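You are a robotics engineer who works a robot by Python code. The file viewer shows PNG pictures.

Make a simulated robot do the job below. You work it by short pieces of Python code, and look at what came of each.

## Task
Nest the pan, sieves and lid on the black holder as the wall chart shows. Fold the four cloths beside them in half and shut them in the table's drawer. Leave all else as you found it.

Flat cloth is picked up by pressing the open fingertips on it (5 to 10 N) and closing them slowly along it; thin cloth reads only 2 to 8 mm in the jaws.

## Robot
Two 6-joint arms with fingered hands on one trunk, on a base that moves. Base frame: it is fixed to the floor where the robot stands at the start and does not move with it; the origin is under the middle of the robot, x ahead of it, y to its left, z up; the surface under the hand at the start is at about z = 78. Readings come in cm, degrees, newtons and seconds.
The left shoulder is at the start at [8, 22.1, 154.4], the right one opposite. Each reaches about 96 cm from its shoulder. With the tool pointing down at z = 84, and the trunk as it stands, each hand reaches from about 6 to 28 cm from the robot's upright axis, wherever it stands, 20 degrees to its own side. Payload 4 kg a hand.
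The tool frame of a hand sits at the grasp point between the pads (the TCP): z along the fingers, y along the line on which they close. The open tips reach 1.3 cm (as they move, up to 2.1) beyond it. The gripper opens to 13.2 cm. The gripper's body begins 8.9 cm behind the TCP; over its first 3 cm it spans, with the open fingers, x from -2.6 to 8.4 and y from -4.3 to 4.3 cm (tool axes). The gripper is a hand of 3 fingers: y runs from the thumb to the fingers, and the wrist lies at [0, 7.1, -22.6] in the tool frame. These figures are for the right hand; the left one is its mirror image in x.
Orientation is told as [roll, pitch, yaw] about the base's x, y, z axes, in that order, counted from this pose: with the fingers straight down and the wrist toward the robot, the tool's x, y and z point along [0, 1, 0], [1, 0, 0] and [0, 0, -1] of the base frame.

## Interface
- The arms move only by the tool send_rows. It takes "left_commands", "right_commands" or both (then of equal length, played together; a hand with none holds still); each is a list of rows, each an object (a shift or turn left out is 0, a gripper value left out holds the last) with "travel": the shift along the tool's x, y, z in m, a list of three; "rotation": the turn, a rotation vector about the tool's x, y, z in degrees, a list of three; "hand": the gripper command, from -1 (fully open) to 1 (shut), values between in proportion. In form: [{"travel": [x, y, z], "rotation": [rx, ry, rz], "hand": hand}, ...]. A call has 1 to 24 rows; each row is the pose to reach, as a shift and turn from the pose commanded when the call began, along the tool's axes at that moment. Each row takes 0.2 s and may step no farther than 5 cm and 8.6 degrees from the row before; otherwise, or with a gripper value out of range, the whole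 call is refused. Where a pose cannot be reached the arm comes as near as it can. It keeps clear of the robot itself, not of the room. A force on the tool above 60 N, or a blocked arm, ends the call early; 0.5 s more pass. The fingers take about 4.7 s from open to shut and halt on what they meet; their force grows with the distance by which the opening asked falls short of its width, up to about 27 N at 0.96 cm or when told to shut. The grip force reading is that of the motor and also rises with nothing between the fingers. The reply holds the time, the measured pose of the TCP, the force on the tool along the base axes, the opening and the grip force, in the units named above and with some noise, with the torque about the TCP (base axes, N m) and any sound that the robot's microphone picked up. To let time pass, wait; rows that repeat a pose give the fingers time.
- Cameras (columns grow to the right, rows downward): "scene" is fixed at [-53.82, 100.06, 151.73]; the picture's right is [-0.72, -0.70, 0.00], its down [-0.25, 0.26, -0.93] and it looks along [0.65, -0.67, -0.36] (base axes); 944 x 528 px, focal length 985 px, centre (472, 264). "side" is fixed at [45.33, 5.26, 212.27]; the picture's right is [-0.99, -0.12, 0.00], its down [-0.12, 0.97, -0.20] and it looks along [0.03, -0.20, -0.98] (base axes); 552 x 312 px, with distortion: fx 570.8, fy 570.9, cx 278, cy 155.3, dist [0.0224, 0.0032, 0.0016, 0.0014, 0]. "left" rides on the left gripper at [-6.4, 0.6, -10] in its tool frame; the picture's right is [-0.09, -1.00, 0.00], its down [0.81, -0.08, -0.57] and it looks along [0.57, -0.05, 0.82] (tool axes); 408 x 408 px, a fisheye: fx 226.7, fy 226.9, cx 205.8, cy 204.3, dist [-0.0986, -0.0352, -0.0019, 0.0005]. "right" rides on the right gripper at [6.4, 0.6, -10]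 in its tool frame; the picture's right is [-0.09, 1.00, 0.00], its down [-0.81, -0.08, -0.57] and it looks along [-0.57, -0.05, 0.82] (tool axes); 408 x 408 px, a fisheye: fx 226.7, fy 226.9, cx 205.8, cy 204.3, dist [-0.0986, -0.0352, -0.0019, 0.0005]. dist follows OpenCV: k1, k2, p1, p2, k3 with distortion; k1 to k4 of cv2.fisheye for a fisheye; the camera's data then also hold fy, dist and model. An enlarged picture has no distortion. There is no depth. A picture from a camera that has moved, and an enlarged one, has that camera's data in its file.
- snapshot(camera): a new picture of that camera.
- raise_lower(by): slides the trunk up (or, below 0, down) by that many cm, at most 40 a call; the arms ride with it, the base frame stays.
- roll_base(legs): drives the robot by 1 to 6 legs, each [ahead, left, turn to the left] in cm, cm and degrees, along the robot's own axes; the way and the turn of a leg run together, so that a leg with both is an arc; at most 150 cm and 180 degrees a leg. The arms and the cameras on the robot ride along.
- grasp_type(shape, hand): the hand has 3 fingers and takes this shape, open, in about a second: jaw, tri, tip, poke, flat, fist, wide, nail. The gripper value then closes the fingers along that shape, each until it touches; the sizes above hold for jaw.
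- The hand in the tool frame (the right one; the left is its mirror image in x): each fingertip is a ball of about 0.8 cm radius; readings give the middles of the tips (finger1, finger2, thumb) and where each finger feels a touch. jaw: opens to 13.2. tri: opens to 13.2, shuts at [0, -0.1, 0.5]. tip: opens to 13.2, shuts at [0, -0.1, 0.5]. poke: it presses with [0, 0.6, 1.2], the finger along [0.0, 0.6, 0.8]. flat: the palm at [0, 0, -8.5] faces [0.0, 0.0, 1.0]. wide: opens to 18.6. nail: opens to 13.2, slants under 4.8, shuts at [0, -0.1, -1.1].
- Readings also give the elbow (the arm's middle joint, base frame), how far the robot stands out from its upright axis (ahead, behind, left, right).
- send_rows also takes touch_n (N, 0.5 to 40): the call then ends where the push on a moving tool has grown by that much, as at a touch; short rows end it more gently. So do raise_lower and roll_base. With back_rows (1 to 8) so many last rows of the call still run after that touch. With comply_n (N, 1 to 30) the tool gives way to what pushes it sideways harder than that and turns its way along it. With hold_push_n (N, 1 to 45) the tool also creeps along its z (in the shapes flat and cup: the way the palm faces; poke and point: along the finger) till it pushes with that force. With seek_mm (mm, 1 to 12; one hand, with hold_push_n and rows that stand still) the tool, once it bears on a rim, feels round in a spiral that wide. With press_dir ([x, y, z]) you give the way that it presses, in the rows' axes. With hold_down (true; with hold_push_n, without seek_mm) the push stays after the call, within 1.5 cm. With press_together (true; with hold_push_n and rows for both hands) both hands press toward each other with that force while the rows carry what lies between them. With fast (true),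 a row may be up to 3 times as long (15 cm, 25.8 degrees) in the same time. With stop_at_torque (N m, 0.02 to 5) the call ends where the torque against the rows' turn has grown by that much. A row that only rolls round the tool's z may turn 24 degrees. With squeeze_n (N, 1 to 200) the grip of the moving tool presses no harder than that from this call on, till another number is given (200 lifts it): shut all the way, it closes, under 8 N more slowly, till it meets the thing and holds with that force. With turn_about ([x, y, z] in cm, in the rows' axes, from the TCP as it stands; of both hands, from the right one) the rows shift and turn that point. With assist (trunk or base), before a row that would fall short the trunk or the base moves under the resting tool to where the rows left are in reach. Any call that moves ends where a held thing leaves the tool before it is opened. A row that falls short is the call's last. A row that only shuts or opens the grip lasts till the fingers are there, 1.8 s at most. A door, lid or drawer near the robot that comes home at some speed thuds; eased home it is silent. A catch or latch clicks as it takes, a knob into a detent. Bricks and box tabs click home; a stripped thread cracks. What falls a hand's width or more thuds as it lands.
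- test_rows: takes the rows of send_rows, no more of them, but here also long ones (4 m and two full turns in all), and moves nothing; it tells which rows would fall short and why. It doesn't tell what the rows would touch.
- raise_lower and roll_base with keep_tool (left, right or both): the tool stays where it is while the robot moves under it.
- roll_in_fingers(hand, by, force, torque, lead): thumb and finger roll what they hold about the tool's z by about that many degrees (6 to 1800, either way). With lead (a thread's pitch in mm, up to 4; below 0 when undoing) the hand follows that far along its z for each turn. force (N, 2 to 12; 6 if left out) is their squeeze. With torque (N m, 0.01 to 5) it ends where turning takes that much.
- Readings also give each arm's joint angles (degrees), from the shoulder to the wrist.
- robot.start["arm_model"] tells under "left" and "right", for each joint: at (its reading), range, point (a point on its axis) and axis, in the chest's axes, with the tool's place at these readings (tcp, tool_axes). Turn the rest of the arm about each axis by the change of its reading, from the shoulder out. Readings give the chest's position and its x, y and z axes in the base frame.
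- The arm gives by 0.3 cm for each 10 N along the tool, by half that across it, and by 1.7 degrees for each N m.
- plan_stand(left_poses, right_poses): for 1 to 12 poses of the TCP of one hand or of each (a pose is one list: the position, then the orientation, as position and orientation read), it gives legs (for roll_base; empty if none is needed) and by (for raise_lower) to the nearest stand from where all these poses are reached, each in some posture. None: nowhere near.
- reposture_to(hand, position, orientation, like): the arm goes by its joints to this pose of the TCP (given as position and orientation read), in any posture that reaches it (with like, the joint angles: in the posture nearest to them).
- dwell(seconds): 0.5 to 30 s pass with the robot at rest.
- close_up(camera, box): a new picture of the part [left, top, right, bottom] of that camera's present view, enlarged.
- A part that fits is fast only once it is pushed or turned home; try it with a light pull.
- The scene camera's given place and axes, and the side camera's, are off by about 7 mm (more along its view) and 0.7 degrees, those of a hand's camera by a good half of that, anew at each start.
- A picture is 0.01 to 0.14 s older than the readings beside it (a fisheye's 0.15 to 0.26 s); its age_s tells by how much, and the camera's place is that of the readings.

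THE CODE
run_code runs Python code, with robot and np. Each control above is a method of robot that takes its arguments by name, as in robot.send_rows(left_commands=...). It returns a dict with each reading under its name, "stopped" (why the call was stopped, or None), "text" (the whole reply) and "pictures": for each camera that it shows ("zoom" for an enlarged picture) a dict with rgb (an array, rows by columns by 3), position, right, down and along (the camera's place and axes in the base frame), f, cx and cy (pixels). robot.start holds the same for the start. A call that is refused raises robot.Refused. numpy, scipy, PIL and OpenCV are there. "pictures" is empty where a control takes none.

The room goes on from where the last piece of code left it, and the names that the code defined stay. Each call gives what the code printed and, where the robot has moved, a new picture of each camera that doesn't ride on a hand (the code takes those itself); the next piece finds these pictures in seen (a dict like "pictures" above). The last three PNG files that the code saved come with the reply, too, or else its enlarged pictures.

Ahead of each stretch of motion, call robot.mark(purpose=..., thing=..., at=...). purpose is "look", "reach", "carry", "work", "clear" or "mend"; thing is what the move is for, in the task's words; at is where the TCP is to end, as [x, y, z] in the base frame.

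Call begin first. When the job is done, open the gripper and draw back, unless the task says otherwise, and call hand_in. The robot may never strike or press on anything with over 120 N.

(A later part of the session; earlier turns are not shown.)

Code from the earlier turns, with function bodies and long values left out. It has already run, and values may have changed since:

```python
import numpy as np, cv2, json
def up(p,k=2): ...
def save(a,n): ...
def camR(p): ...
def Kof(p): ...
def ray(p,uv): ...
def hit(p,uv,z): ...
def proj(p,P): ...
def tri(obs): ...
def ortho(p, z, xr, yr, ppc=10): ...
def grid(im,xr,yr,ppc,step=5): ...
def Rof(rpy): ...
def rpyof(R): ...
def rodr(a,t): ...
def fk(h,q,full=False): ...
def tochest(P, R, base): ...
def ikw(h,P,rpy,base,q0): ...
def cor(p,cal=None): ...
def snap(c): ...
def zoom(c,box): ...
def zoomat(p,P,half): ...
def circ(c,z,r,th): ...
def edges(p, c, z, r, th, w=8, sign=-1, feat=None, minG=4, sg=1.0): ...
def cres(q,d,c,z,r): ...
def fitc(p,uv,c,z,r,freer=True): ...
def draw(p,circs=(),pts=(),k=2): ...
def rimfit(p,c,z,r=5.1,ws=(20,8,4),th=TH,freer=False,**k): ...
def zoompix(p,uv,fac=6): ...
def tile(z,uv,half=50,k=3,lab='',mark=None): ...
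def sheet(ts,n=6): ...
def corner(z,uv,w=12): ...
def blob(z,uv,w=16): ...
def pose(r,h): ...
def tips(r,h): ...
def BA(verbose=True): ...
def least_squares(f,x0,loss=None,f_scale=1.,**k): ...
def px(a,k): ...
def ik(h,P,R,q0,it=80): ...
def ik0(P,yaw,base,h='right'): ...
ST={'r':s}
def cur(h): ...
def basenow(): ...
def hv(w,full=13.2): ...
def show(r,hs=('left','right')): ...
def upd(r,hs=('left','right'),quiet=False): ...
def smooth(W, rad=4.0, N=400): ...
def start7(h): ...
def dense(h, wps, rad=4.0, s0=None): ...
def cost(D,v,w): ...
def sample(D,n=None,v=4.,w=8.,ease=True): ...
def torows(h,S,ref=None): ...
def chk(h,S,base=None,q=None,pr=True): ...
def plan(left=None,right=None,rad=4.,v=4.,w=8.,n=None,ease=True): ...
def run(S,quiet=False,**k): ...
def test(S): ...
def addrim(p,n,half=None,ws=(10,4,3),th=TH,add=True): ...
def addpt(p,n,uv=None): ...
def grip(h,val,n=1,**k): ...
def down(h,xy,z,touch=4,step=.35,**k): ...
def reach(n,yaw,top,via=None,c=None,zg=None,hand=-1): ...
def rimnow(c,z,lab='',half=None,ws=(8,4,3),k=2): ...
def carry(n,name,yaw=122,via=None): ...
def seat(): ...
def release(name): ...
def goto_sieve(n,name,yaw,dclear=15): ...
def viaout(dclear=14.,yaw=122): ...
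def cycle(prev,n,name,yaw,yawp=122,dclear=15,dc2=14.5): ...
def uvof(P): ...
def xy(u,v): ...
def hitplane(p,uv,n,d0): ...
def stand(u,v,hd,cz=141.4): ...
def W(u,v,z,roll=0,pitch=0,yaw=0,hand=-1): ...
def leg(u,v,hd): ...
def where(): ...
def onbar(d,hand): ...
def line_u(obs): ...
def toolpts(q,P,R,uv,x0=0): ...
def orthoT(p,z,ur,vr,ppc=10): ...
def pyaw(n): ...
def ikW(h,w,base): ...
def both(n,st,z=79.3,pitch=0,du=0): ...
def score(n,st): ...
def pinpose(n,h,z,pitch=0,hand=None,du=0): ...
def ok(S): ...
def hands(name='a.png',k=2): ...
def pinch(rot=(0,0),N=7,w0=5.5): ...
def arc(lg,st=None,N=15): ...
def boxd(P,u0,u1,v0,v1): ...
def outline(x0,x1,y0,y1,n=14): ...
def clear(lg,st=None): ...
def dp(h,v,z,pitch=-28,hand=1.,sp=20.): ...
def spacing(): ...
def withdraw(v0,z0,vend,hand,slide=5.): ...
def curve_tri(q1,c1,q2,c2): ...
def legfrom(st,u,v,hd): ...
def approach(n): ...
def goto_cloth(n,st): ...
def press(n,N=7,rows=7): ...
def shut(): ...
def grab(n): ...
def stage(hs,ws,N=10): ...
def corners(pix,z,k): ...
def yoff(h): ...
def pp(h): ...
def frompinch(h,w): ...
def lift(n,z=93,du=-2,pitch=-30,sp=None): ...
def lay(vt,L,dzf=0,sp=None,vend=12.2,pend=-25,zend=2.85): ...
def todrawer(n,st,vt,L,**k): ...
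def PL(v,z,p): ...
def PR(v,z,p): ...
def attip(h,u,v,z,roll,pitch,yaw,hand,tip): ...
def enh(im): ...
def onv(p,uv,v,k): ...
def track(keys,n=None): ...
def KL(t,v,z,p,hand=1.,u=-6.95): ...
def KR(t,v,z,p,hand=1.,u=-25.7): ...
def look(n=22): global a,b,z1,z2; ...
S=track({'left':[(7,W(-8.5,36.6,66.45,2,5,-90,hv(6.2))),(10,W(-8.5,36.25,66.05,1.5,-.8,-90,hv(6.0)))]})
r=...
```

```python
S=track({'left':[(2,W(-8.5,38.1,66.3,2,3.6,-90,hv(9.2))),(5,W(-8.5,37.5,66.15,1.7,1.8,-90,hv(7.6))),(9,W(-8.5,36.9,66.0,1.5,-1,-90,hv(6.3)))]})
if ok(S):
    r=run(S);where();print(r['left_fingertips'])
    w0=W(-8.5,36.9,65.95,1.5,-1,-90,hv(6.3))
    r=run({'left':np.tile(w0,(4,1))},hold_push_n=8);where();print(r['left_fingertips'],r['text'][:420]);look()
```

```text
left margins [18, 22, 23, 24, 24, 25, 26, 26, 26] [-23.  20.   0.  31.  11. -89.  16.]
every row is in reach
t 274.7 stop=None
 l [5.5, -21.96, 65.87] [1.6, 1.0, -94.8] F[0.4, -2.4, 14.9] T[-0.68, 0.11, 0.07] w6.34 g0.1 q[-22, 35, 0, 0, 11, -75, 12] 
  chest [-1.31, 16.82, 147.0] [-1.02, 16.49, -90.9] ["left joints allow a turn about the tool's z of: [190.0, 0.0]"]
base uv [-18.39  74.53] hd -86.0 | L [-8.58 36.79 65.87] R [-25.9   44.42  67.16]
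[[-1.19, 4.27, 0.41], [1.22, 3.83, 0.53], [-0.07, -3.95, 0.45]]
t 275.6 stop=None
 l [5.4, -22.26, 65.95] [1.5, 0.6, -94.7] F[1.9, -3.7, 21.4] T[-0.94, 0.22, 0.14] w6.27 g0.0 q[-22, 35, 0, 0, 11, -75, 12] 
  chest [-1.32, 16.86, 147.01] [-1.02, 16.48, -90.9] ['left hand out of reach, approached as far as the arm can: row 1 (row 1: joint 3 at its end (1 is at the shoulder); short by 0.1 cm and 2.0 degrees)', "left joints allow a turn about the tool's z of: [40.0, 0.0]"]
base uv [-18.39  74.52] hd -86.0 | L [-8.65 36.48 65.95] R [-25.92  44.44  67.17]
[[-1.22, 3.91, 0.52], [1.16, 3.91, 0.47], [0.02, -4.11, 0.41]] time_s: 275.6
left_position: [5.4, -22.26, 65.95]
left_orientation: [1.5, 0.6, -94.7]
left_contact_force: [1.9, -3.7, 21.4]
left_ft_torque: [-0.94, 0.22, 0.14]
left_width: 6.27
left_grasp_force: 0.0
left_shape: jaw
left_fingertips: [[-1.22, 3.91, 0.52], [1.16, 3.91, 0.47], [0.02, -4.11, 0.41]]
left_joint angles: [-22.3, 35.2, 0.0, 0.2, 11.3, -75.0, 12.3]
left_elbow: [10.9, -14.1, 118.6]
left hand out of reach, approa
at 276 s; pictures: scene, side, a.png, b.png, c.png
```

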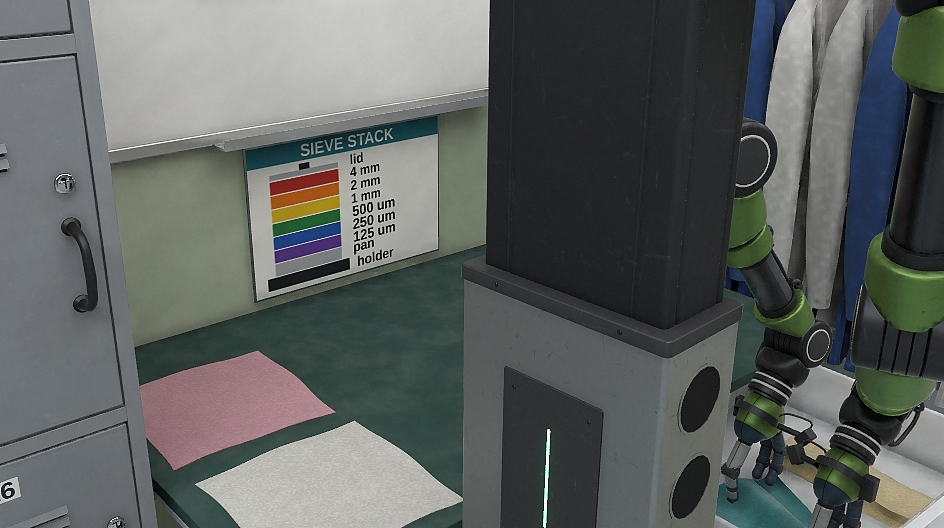

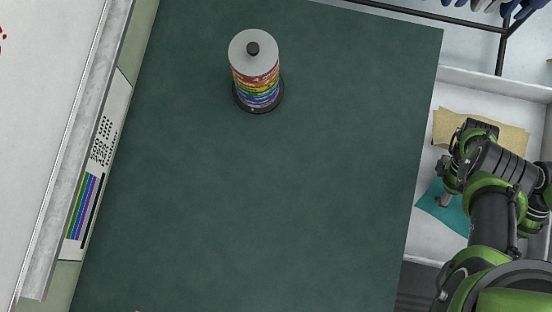

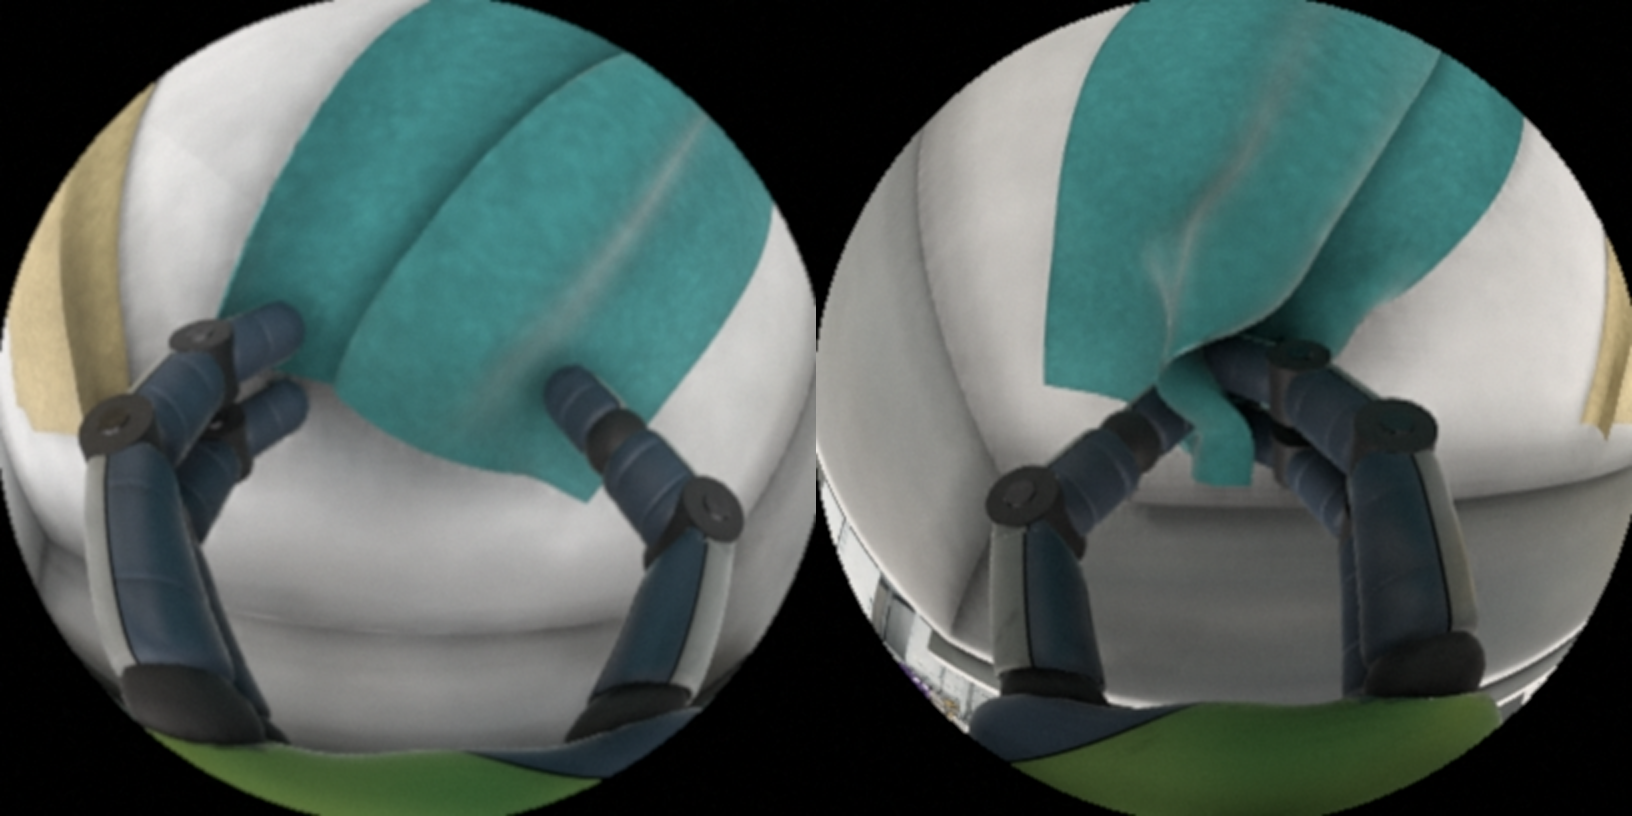

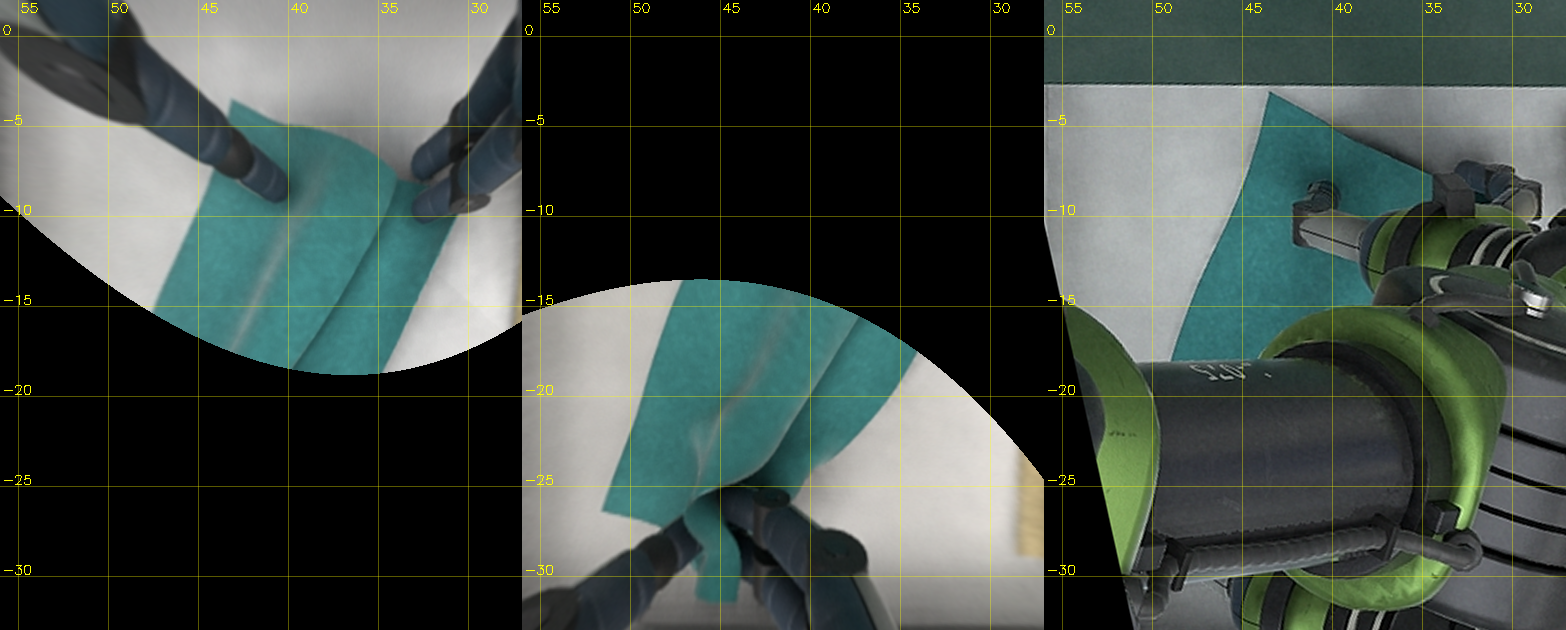

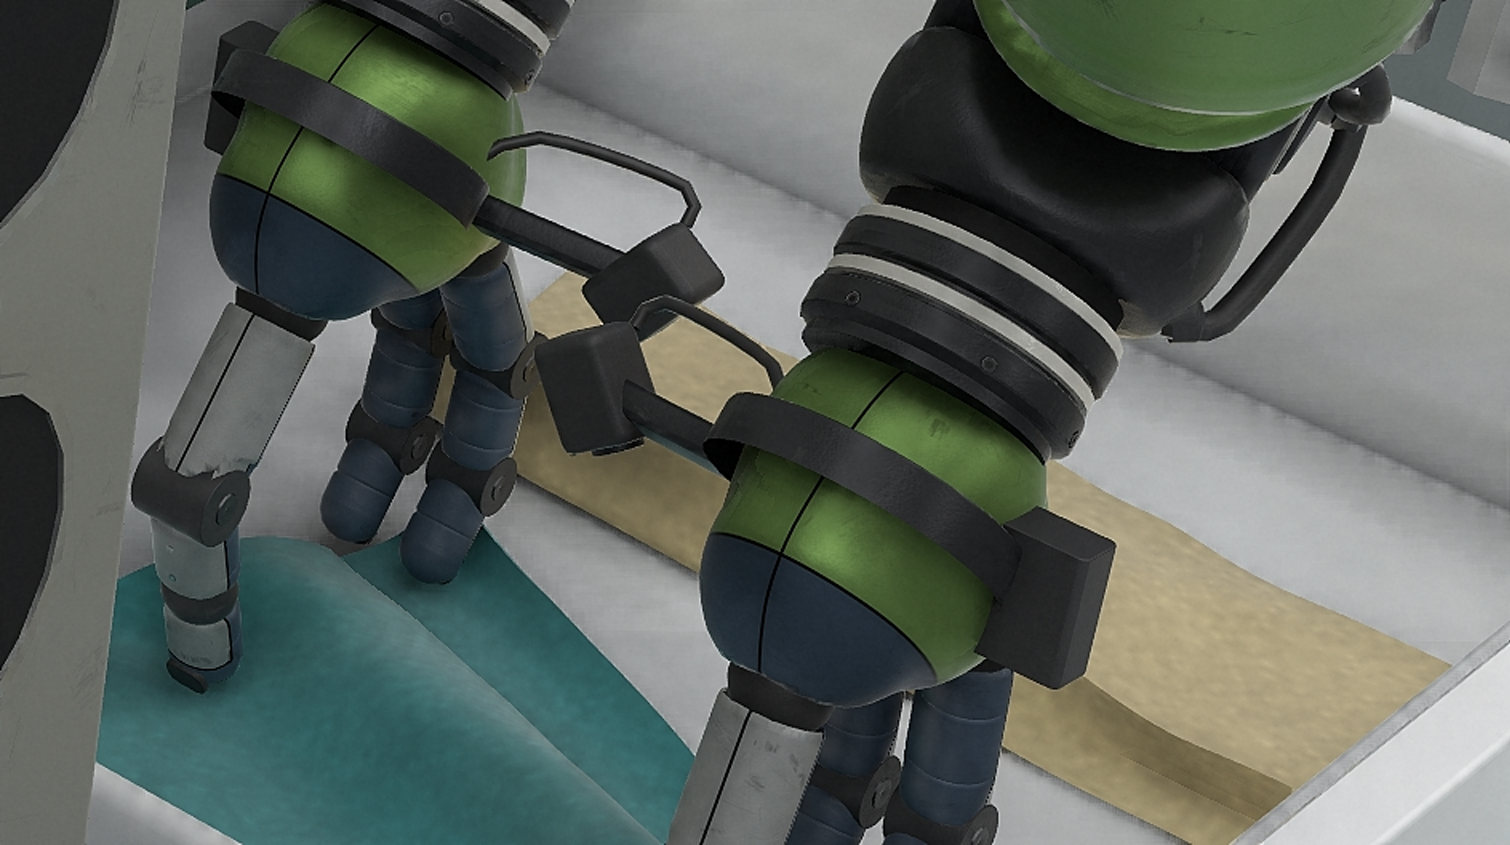

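```python
S={'left':np.array([W(-8.5,36.8,66.4,1.5,-1,-90,hv(6.3)),W(-8.5,36.8,66.6,1.5,-1.2,-90,hv(6.3))])}
r=run(S);where()
if r['left_joint angles'][3]>10:
    r=upd(robot.raise_lower(by=-2,keep_tool='both'));where()
    w0=W(-8.5,36.8,66.0,1.5,-1.3,-90,hv(6.3))
    r=run({'left':np.tile(w0,(5,1))},hold_push_n=8);where();print(r['left_fingertips'])
```

```text
t 275.9 stop=None
 l [5.4, -22.3, 65.92] [1.5, 0.5, -94.7] F[2.0, -3.6, 21.6] T[-0.94, 0.28, 0.15] w6.24 g0.0 q[-22, 35, 0, 0, 11, -75, 12] 
  chest [-1.31, 16.88, 147.0] [-1.02, 16.49, -90.9] ['left hand out of reach, approached as far as the arm can: row 1 (row 1: joint 3 at its end (1 is at the shoulder); short by 0.7 cm and 2.0 degrees)', "left joints allow a turn about the tool's z of: [190.0, 0.0]"]
base uv [-18.39  74.53] hd -86.0 | L [-8.65 36.44 65.92] R [-25.91  44.44  67.16]
at 276 s; pictures: scene, side
```

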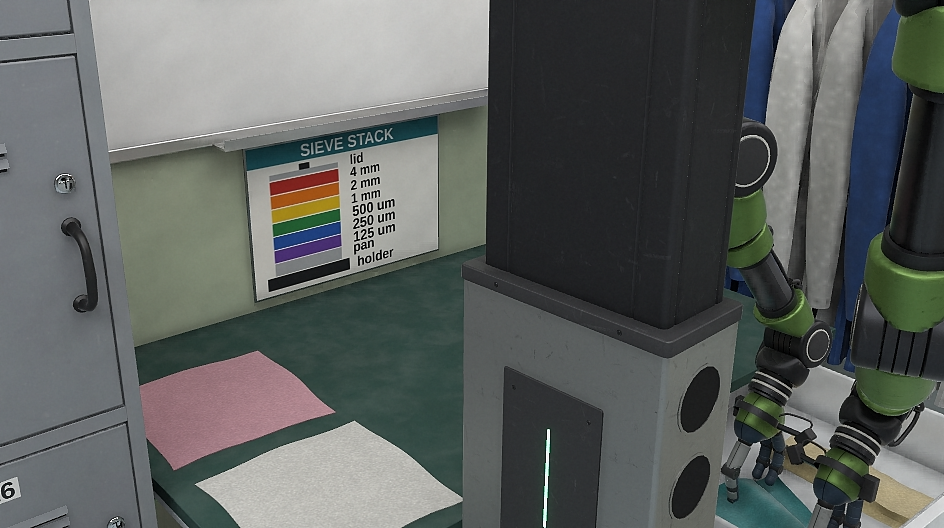

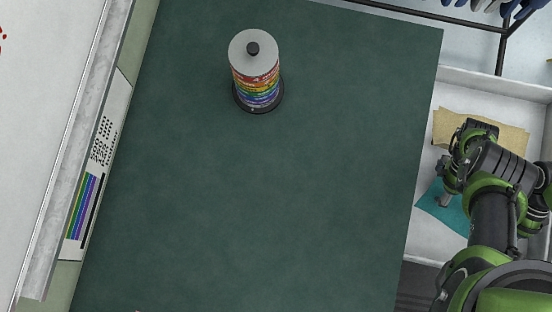

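```python
robot.mark(purpose='mend',thing='teal cloth',at=[*map(float,xy(-8.5,36.8)),66.0])
r=upd(robot.raise_lower(by=1.8,keep_tool='right'));where()
w=W(-8.5,36.8,69.8,1.5,-1.3,-90,0)
try:
    r=upd(robot.reposture_to(hand='left',position=[float(x) for x in w[:3]],orientation=[float(x) for x in w[3:6]],like=[-23,15,0,42,11,-96,16]));where()
except robot.Refused as e: print('refused',e)
print(r['left_fingertips'])
```

```text
t 276.9 stop=None
 l [5.7, -21.44, 67.54] [1.9, 2.3, -94.9] F[-0.4, -0.1, -0.3] T[0.01, -0.07, -0.01] w6.21 g0.0 q[-22, 34, 0, 2, 11, -77, 12]
 r [-11.15, -12.86, 67.18] [-0.1, 6.7, -95.1] F[-0.3, 0.2, -0.1] T[-0.03, -0.04, 0.0] w0.10 g27.1 q[-21, 7, 0, 47, 18, -98, 20] 
  chest [-1.32, 16.74, 148.73] [-1.03, 16.49, -90.9] []
base uv [-18.4   74.53] hd -86.0 | L [-8.42 37.32 67.54] R [-25.95  44.42  67.18]
t 279.7 stop=None
 l [5.6, -21.93, 69.81] [1.4, -1.2, -94.9] F[-0.2, -0.1, 0.2] T[0.0, -0.05, 0.0] w6.27 g0.0 q[-23, 14, 0, 45, 11, -97, 17]
 r [-11.14, -12.89, 67.17] [-0.1, 6.7, -95.1] F[0.1, 0.2, -0.3] T[-0.03, 0.01, 0.02] w0.10 g26.8 q[-21, 7, 0, 47, 18, -97, 20] 
  chest [-1.31, 16.74, 148.77] [-1.02, 16.49, -90.9] []
base uv [-18.39  74.53] hd -86.0 | L [-8.48 36.83 69.81] R [-25.94  44.39  67.17]
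[[-1.2, 3.88, 0.49], [1.16, 3.91, 0.47], [0.02, -4.11, 0.41]]
at 280 s; pictures: scene, side
```

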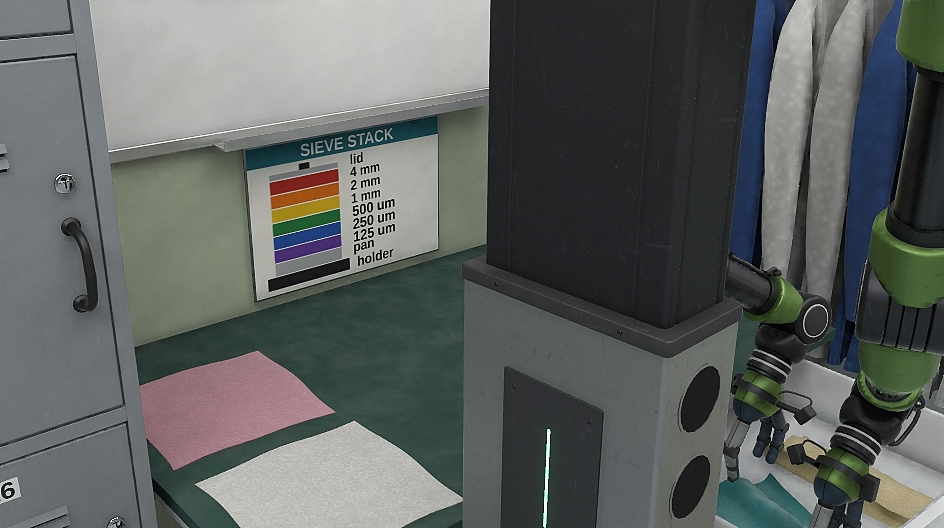

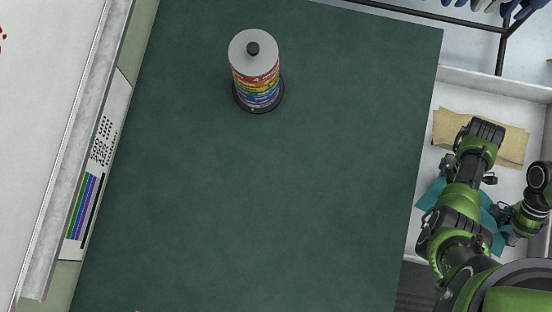

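```python
r=upd(robot.raise_lower(by=-3.2,keep_tool='right'));where();look()
```

```text
t 281.2 stop=None
 l [5.58, -21.94, 66.6] [1.4, -1.3, -94.9] F[-0.4, -0.2, 0.6] T[0.01, -0.05, 0.02] w6.27 g0.2 q[-23, 14, 0, 45, 11, -96, 17]
 r [-11.14, -12.88, 67.19] [-0.1, 6.8, -95.1] F[-0.5, 0.1, -0.4] T[0.0, -0.09, -0.03] w0.10 g27.0 q[-21, 3, 0, 59, 18, -105, 23] 
  chest [-1.3, 16.75, 145.65] [-1.02, 16.49, -90.9] []
base uv [-18.39  74.53] hd -86.0 | L [-8.5  36.81 66.6 ] R [-25.94  44.4   67.19]
at 281 s; pictures: scene, side, a.png, b.png, c.png
```

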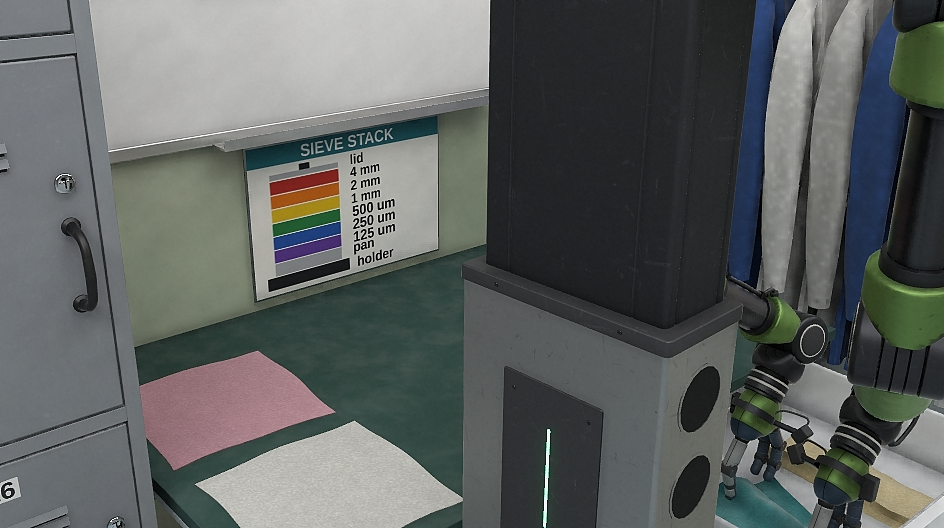

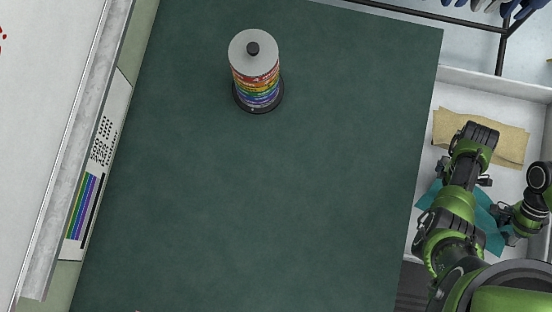

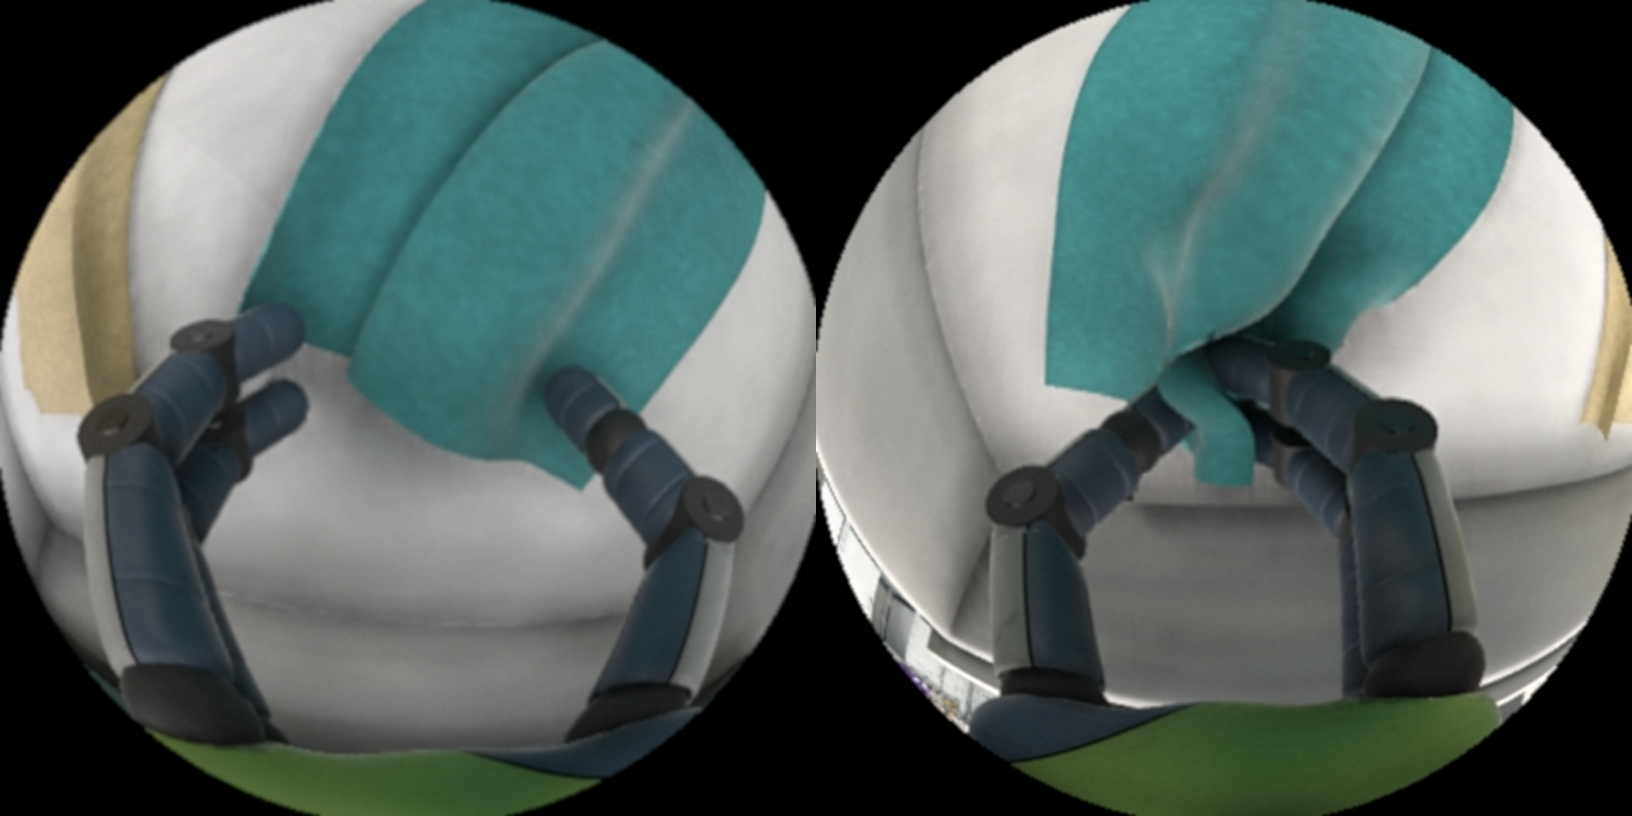

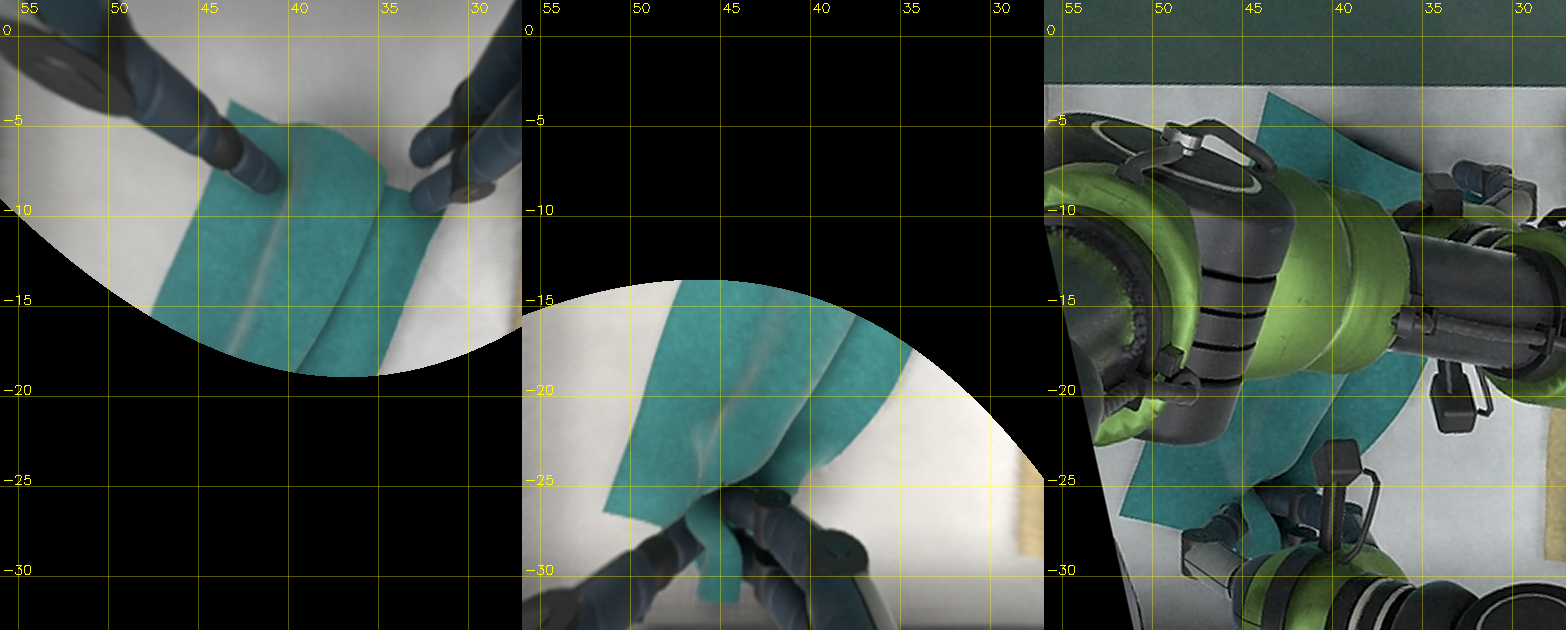

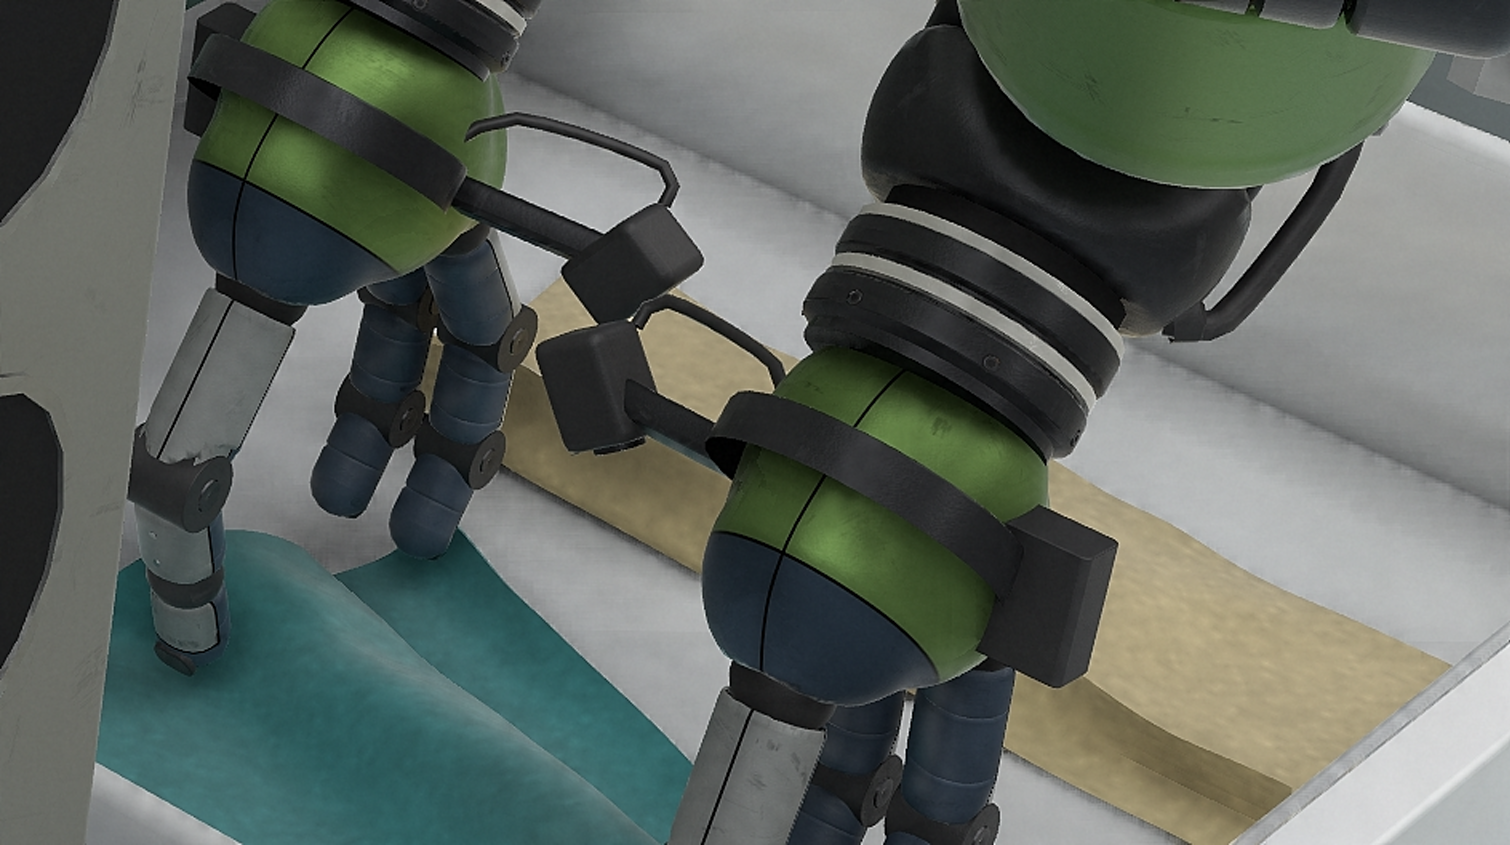

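```python
w0=W(-8.5,37.6,66.05,0,-1.5,-102,hv(6.3))
S=track({'left':[(2,W(-8.5,37.5,66.55,.5,-1.4,-98,hv(6.3))),(4,w0)]})
r=run(S)
r=run({'left':np.tile(w0,(4,1))},hold_push_n=8);print(r['left_fingertips']);where()
T=np.array(r['left_ft_torque']);F=np.array(r['left_contact_force']);R_=cur('left')[1];print('load centre y',100*(T@R_[:,0])/(F@R_[:,2]))
```

```text
left margins [18, 18, 18, 19] [-24.  14.   0.  43.   5. -96.   7.]
t 282.7 stop=None
 l [5.65, -21.13, 66.03] [0.0, -1.4, -107.0] F[-0.6, -0.2, 0.4] T[0.02, -0.12, 0.0] w6.27 g0.1 q[-24, 14, 0, 44, 5, -96, 7] 
  chest [-1.31, 16.78, 145.65] [-1.02, 16.49, -90.9] ["left joints allow a turn about the tool's z of: [180.0, -160.0]"]
t 283.8 stop=None
 l [5.6, -21.21, 65.88] [0.1, -0.9, -107.0] F[0.5, 0.0, 8.6] T[0.26, -0.2, -0.03] w6.34 g0.0 q[-24, 15, 0, 42, 5, -96, 7] 
  chest [-1.31, 16.8, 145.65] [-1.02, 16.49, -90.9] ['left_mean force: [0.31, 0.12, 6.19]', 'right_mean force: [-0.52, 0.06, -0.29]', "left joints allow a turn about the tool's z of: [180.0, -150.0]"]
[[-1.2, 3.88, 0.49], [1.16, 3.91, 0.47], [0.02, -4.11, 0.41]]
base uv [-18.39  74.53] hd -86.0 | L [-8.54 37.54 65.88] R [-25.94  44.4   67.16]
load centre y -3.5702762654045594
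at 284 s; pictures: scene, side
```

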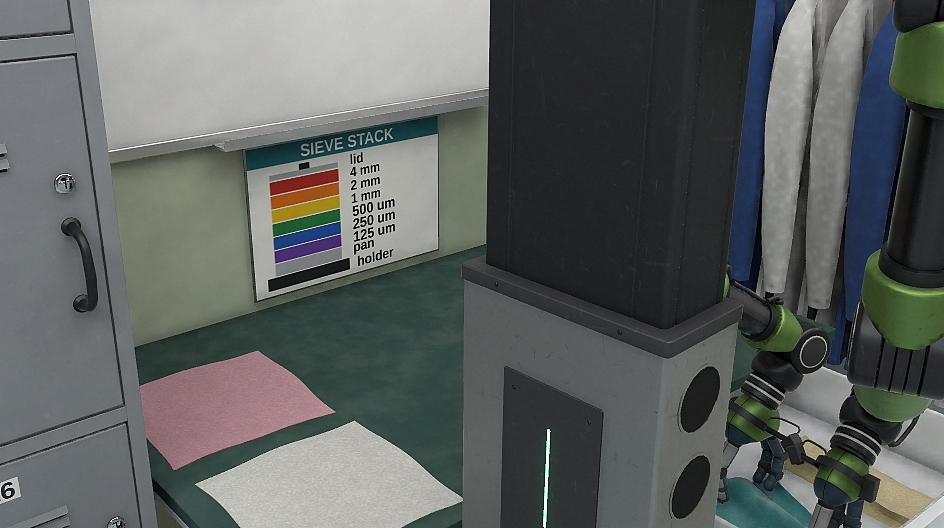

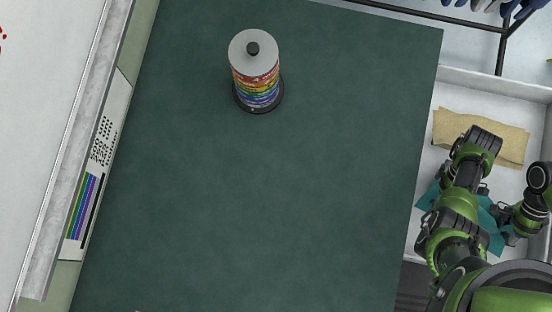

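```python
def loady(h):
    r=ST['r'];T=np.array(r[h+'_ft_torque']);F=np.array(r[h+'_contact_force']);R_=cur(h)[1];return round(float(100*(T@R_[:,0])/(F@R_[:,2])),1)
w1=W(-8.54,37.55,65.85,0,-.7,-102,hv(6.3));w2=W(-8.54+.72,37.55+3.37,65.85,0,-.5,-102,-1.)
S=track({'left':[(1,w1),(2,w1),(15,w2),(16,w2)]})
r=run(S,hold_push_n=9);where();print(r['left_fingertips'],loady('left'));look()
```

```text
left margins [20, 20, 20, 19, 19, 19, 18, 18, 18, 17, 17, 17, 17, 17, 17, 17] [-25.   9.   0.  51.   6. -98.   8.]
t 287.7 stop=None
 l [6.61, -17.89, 65.65] [0.0, -0.7, -106.8] F[-1.5, 0.9, 9.8] T[0.39, -0.21, 0.02] w13.18 g0.0 q[-25, 8, 0, 51, 6, -98, 8] 
  chest [-1.33, 16.88, 145.65] [-1.02, 16.49, -90.9] ["left joints allow a turn about the tool's z of: [180.0, -150.0]"]
base uv [-18.39  74.53] hd -86.0 | L [-7.82 40.94 65.65] R [-25.94  44.43  67.18]
[[-1.16, 7.52, 0.48], [1.17, 7.53, 0.54], [-0.04, -7.69, 0.4]] -4.4
at 288 s; pictures: scene, side, a.png, b.png, c.png
```

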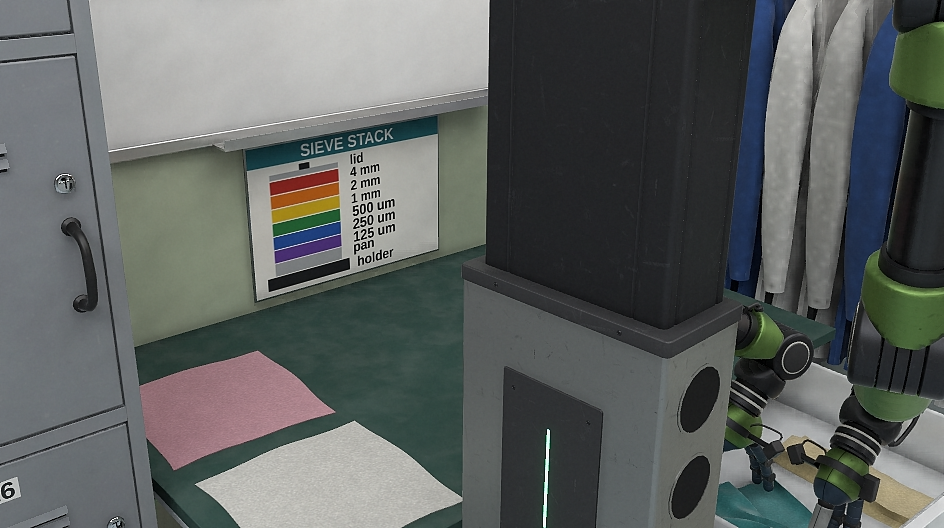

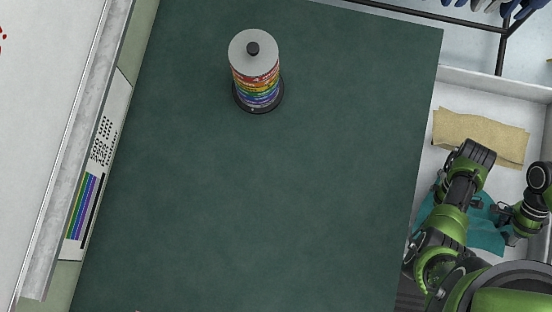

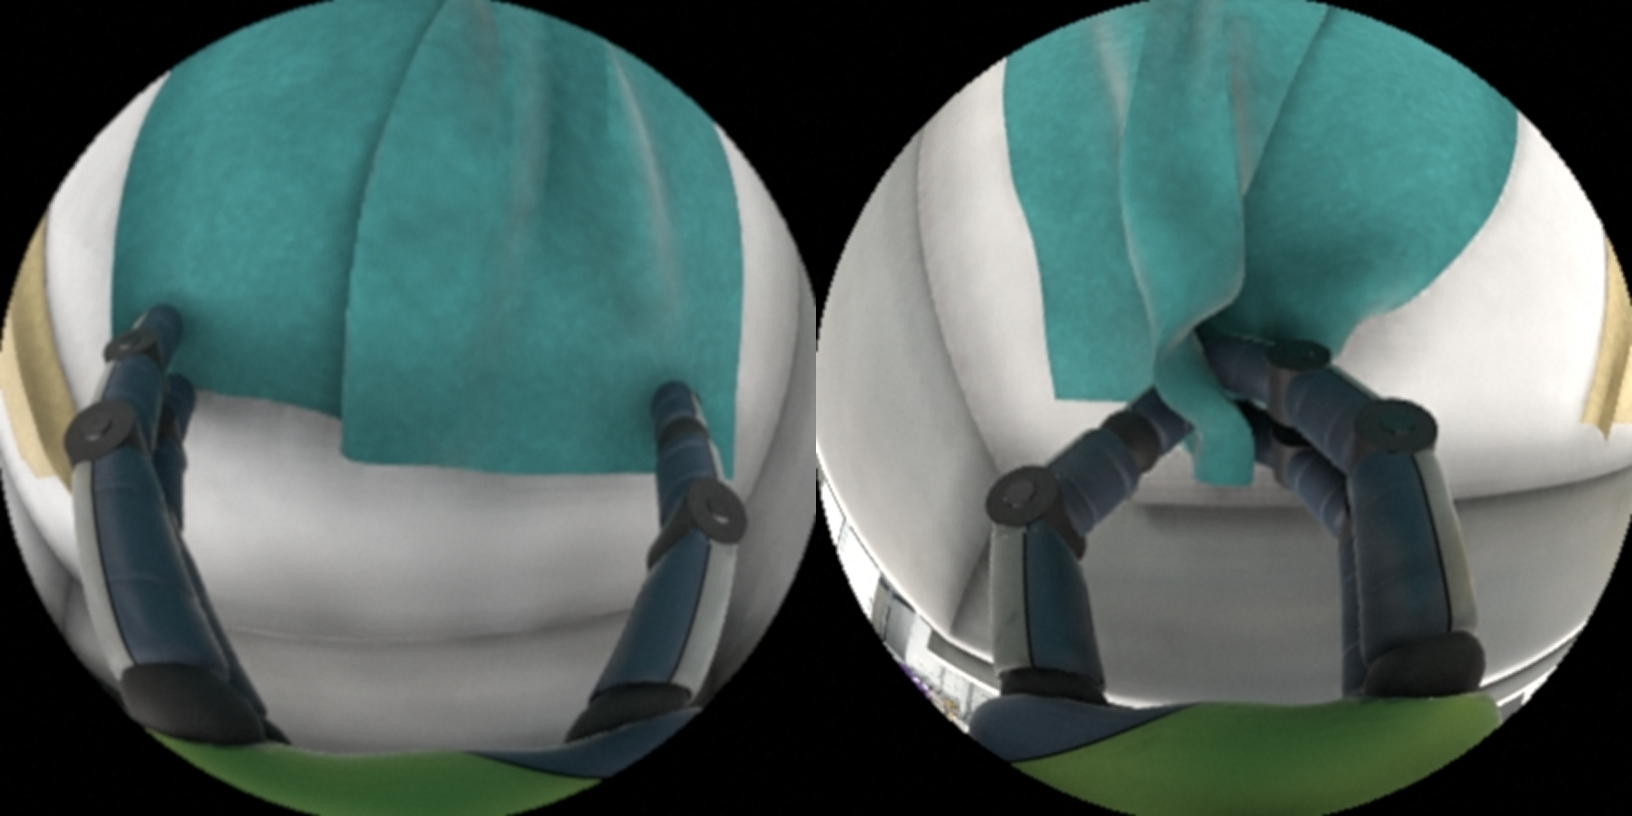

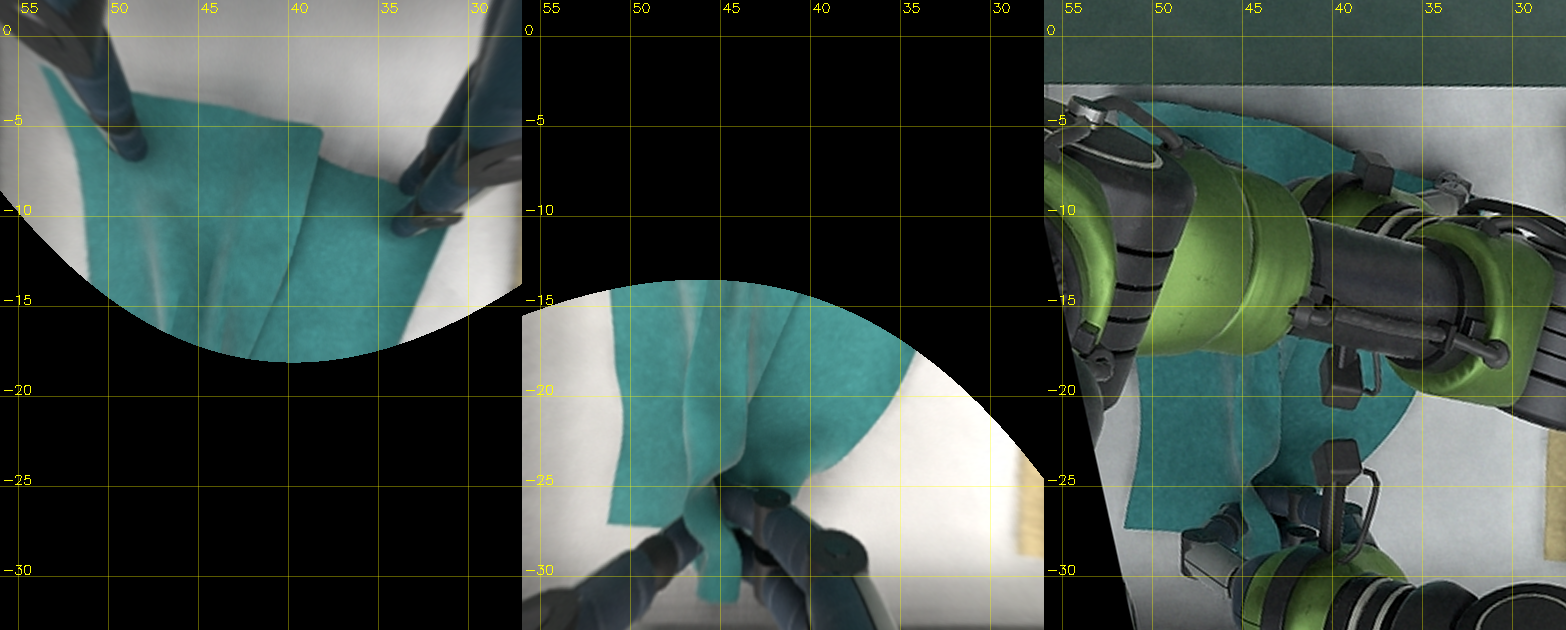

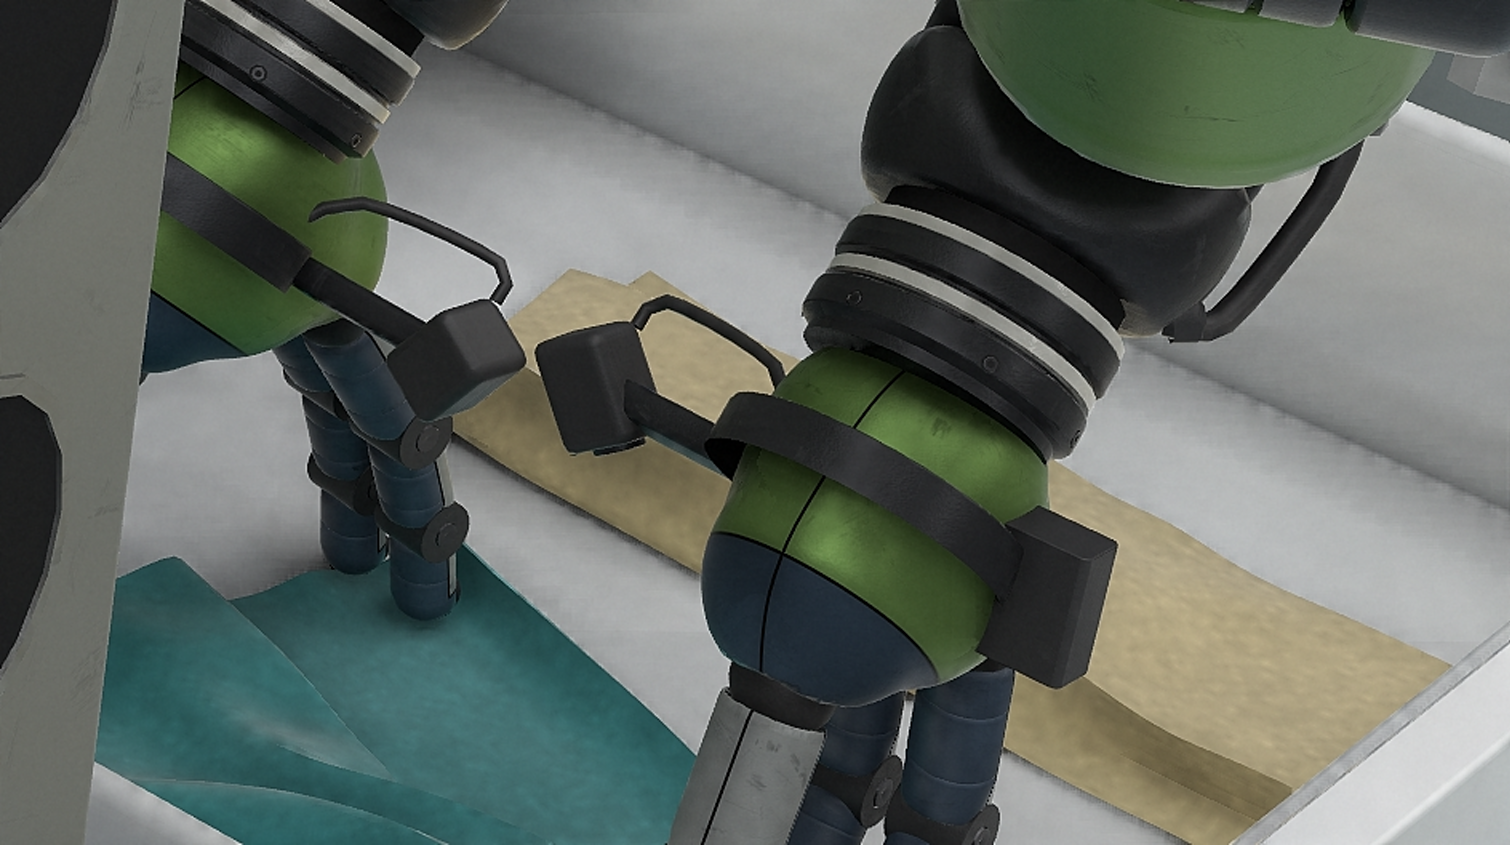

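```python
robot.mark(purpose='mend',thing='teal cloth',at=[*map(float,xy(-25.3,39.8)),65.9])
l1=start7('left');l1[2]=67.6
S=track({'left':[(2,l1),(6,W(-7.2,41,68.8,0,-.7,-98,hv(9.5)))],'right':[(6,W(-25.5,44.3,66.35,0,0,-90,1.))]})
r=run(S);where()
w0=W(-25.5,44.3,66.1,0,-.3,-90,1.)
S=track({'right':[(1,w0),(3,w0),(4,W(-25.5,44.3,66.1,0,-.3,-90,hv(.8))),(18,W(-25.3,39.9,66.1,0,-.3,-90,hv(9.6)))]})
r=run(S,hold_push_n=8);where();print(r['right_fingertips'],loady('right'));look()
```

```text
left margins [14, 12, 11, 11, 10, 10] [ -23.    4.    0.   62.    7. -105.   11.]
right margins [11, 12, 13, 14, 15, 16] [-23.  -1.   0.  63.  17. -99.  24.]
t 290.2 stop=None
 l [7.31, -17.85, 68.5] [0.0, -1.0, -103.2] F[-0.6, -0.1, -0.4] T[0.01, -0.09, 0.0] w9.54 g0.0 q[-23, 4, 0, 62, 7, -104, 10]
 r [-10.67, -13.07, 66.36] [0.1, -0.4, -95.0] F[-0.2, 0.8, 0.9] T[-0.12, 0.01, 0.0] w0.10 g26.9 q[-24, -1, 0, 64, 17, -98, 25] 
  chest [-1.3, 16.81, 145.65] [-1.02, 16.49, -90.9] ["left joints allow a turn about the tool's z of: [180.0, -150.0]", "right joints allow a turn about the tool's z of: [130.0, -200.0]"]
base uv [-18.39  74.53] hd -86.0 | L [-7.13 41.04 68.5 ] R [-25.45  44.25  66.36]
right margins [17, 17, 17, 17, 17, 17, 17, 17, 17, 17, 17, 17, 17, 17, 17, 17, 17, 18] [-20.   6.   0.  54.  16. -97.  21.]
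t 295.3 stop=None
 r [-10.84, -17.62, 65.85] [-0.1, -0.6, -94.6] F[0.0, -0.3, 9.6] T[-0.4, 0.14, 0.0] w9.02 g8.3 q[-21, 7, 0, 54, 15, -97, 21] 
  chest [-1.28, 16.86, 145.65] [-1.02, 16.49, -90.9] ["right joints allow a turn about the tool's z of: [130.0, -200.0]"]
base uv [-18.39  74.53] hd -86.0 | L [-7.13 41.05 68.47] R [-25.23  39.7   65.85]
[[1.3, 5.54, 0.57], [-1.24, 5.69, 0.45], [0.06, -4.93, 0.5]] 4.3
at 296 s; pictures: scene, side, a.png, b.png, c.png
```

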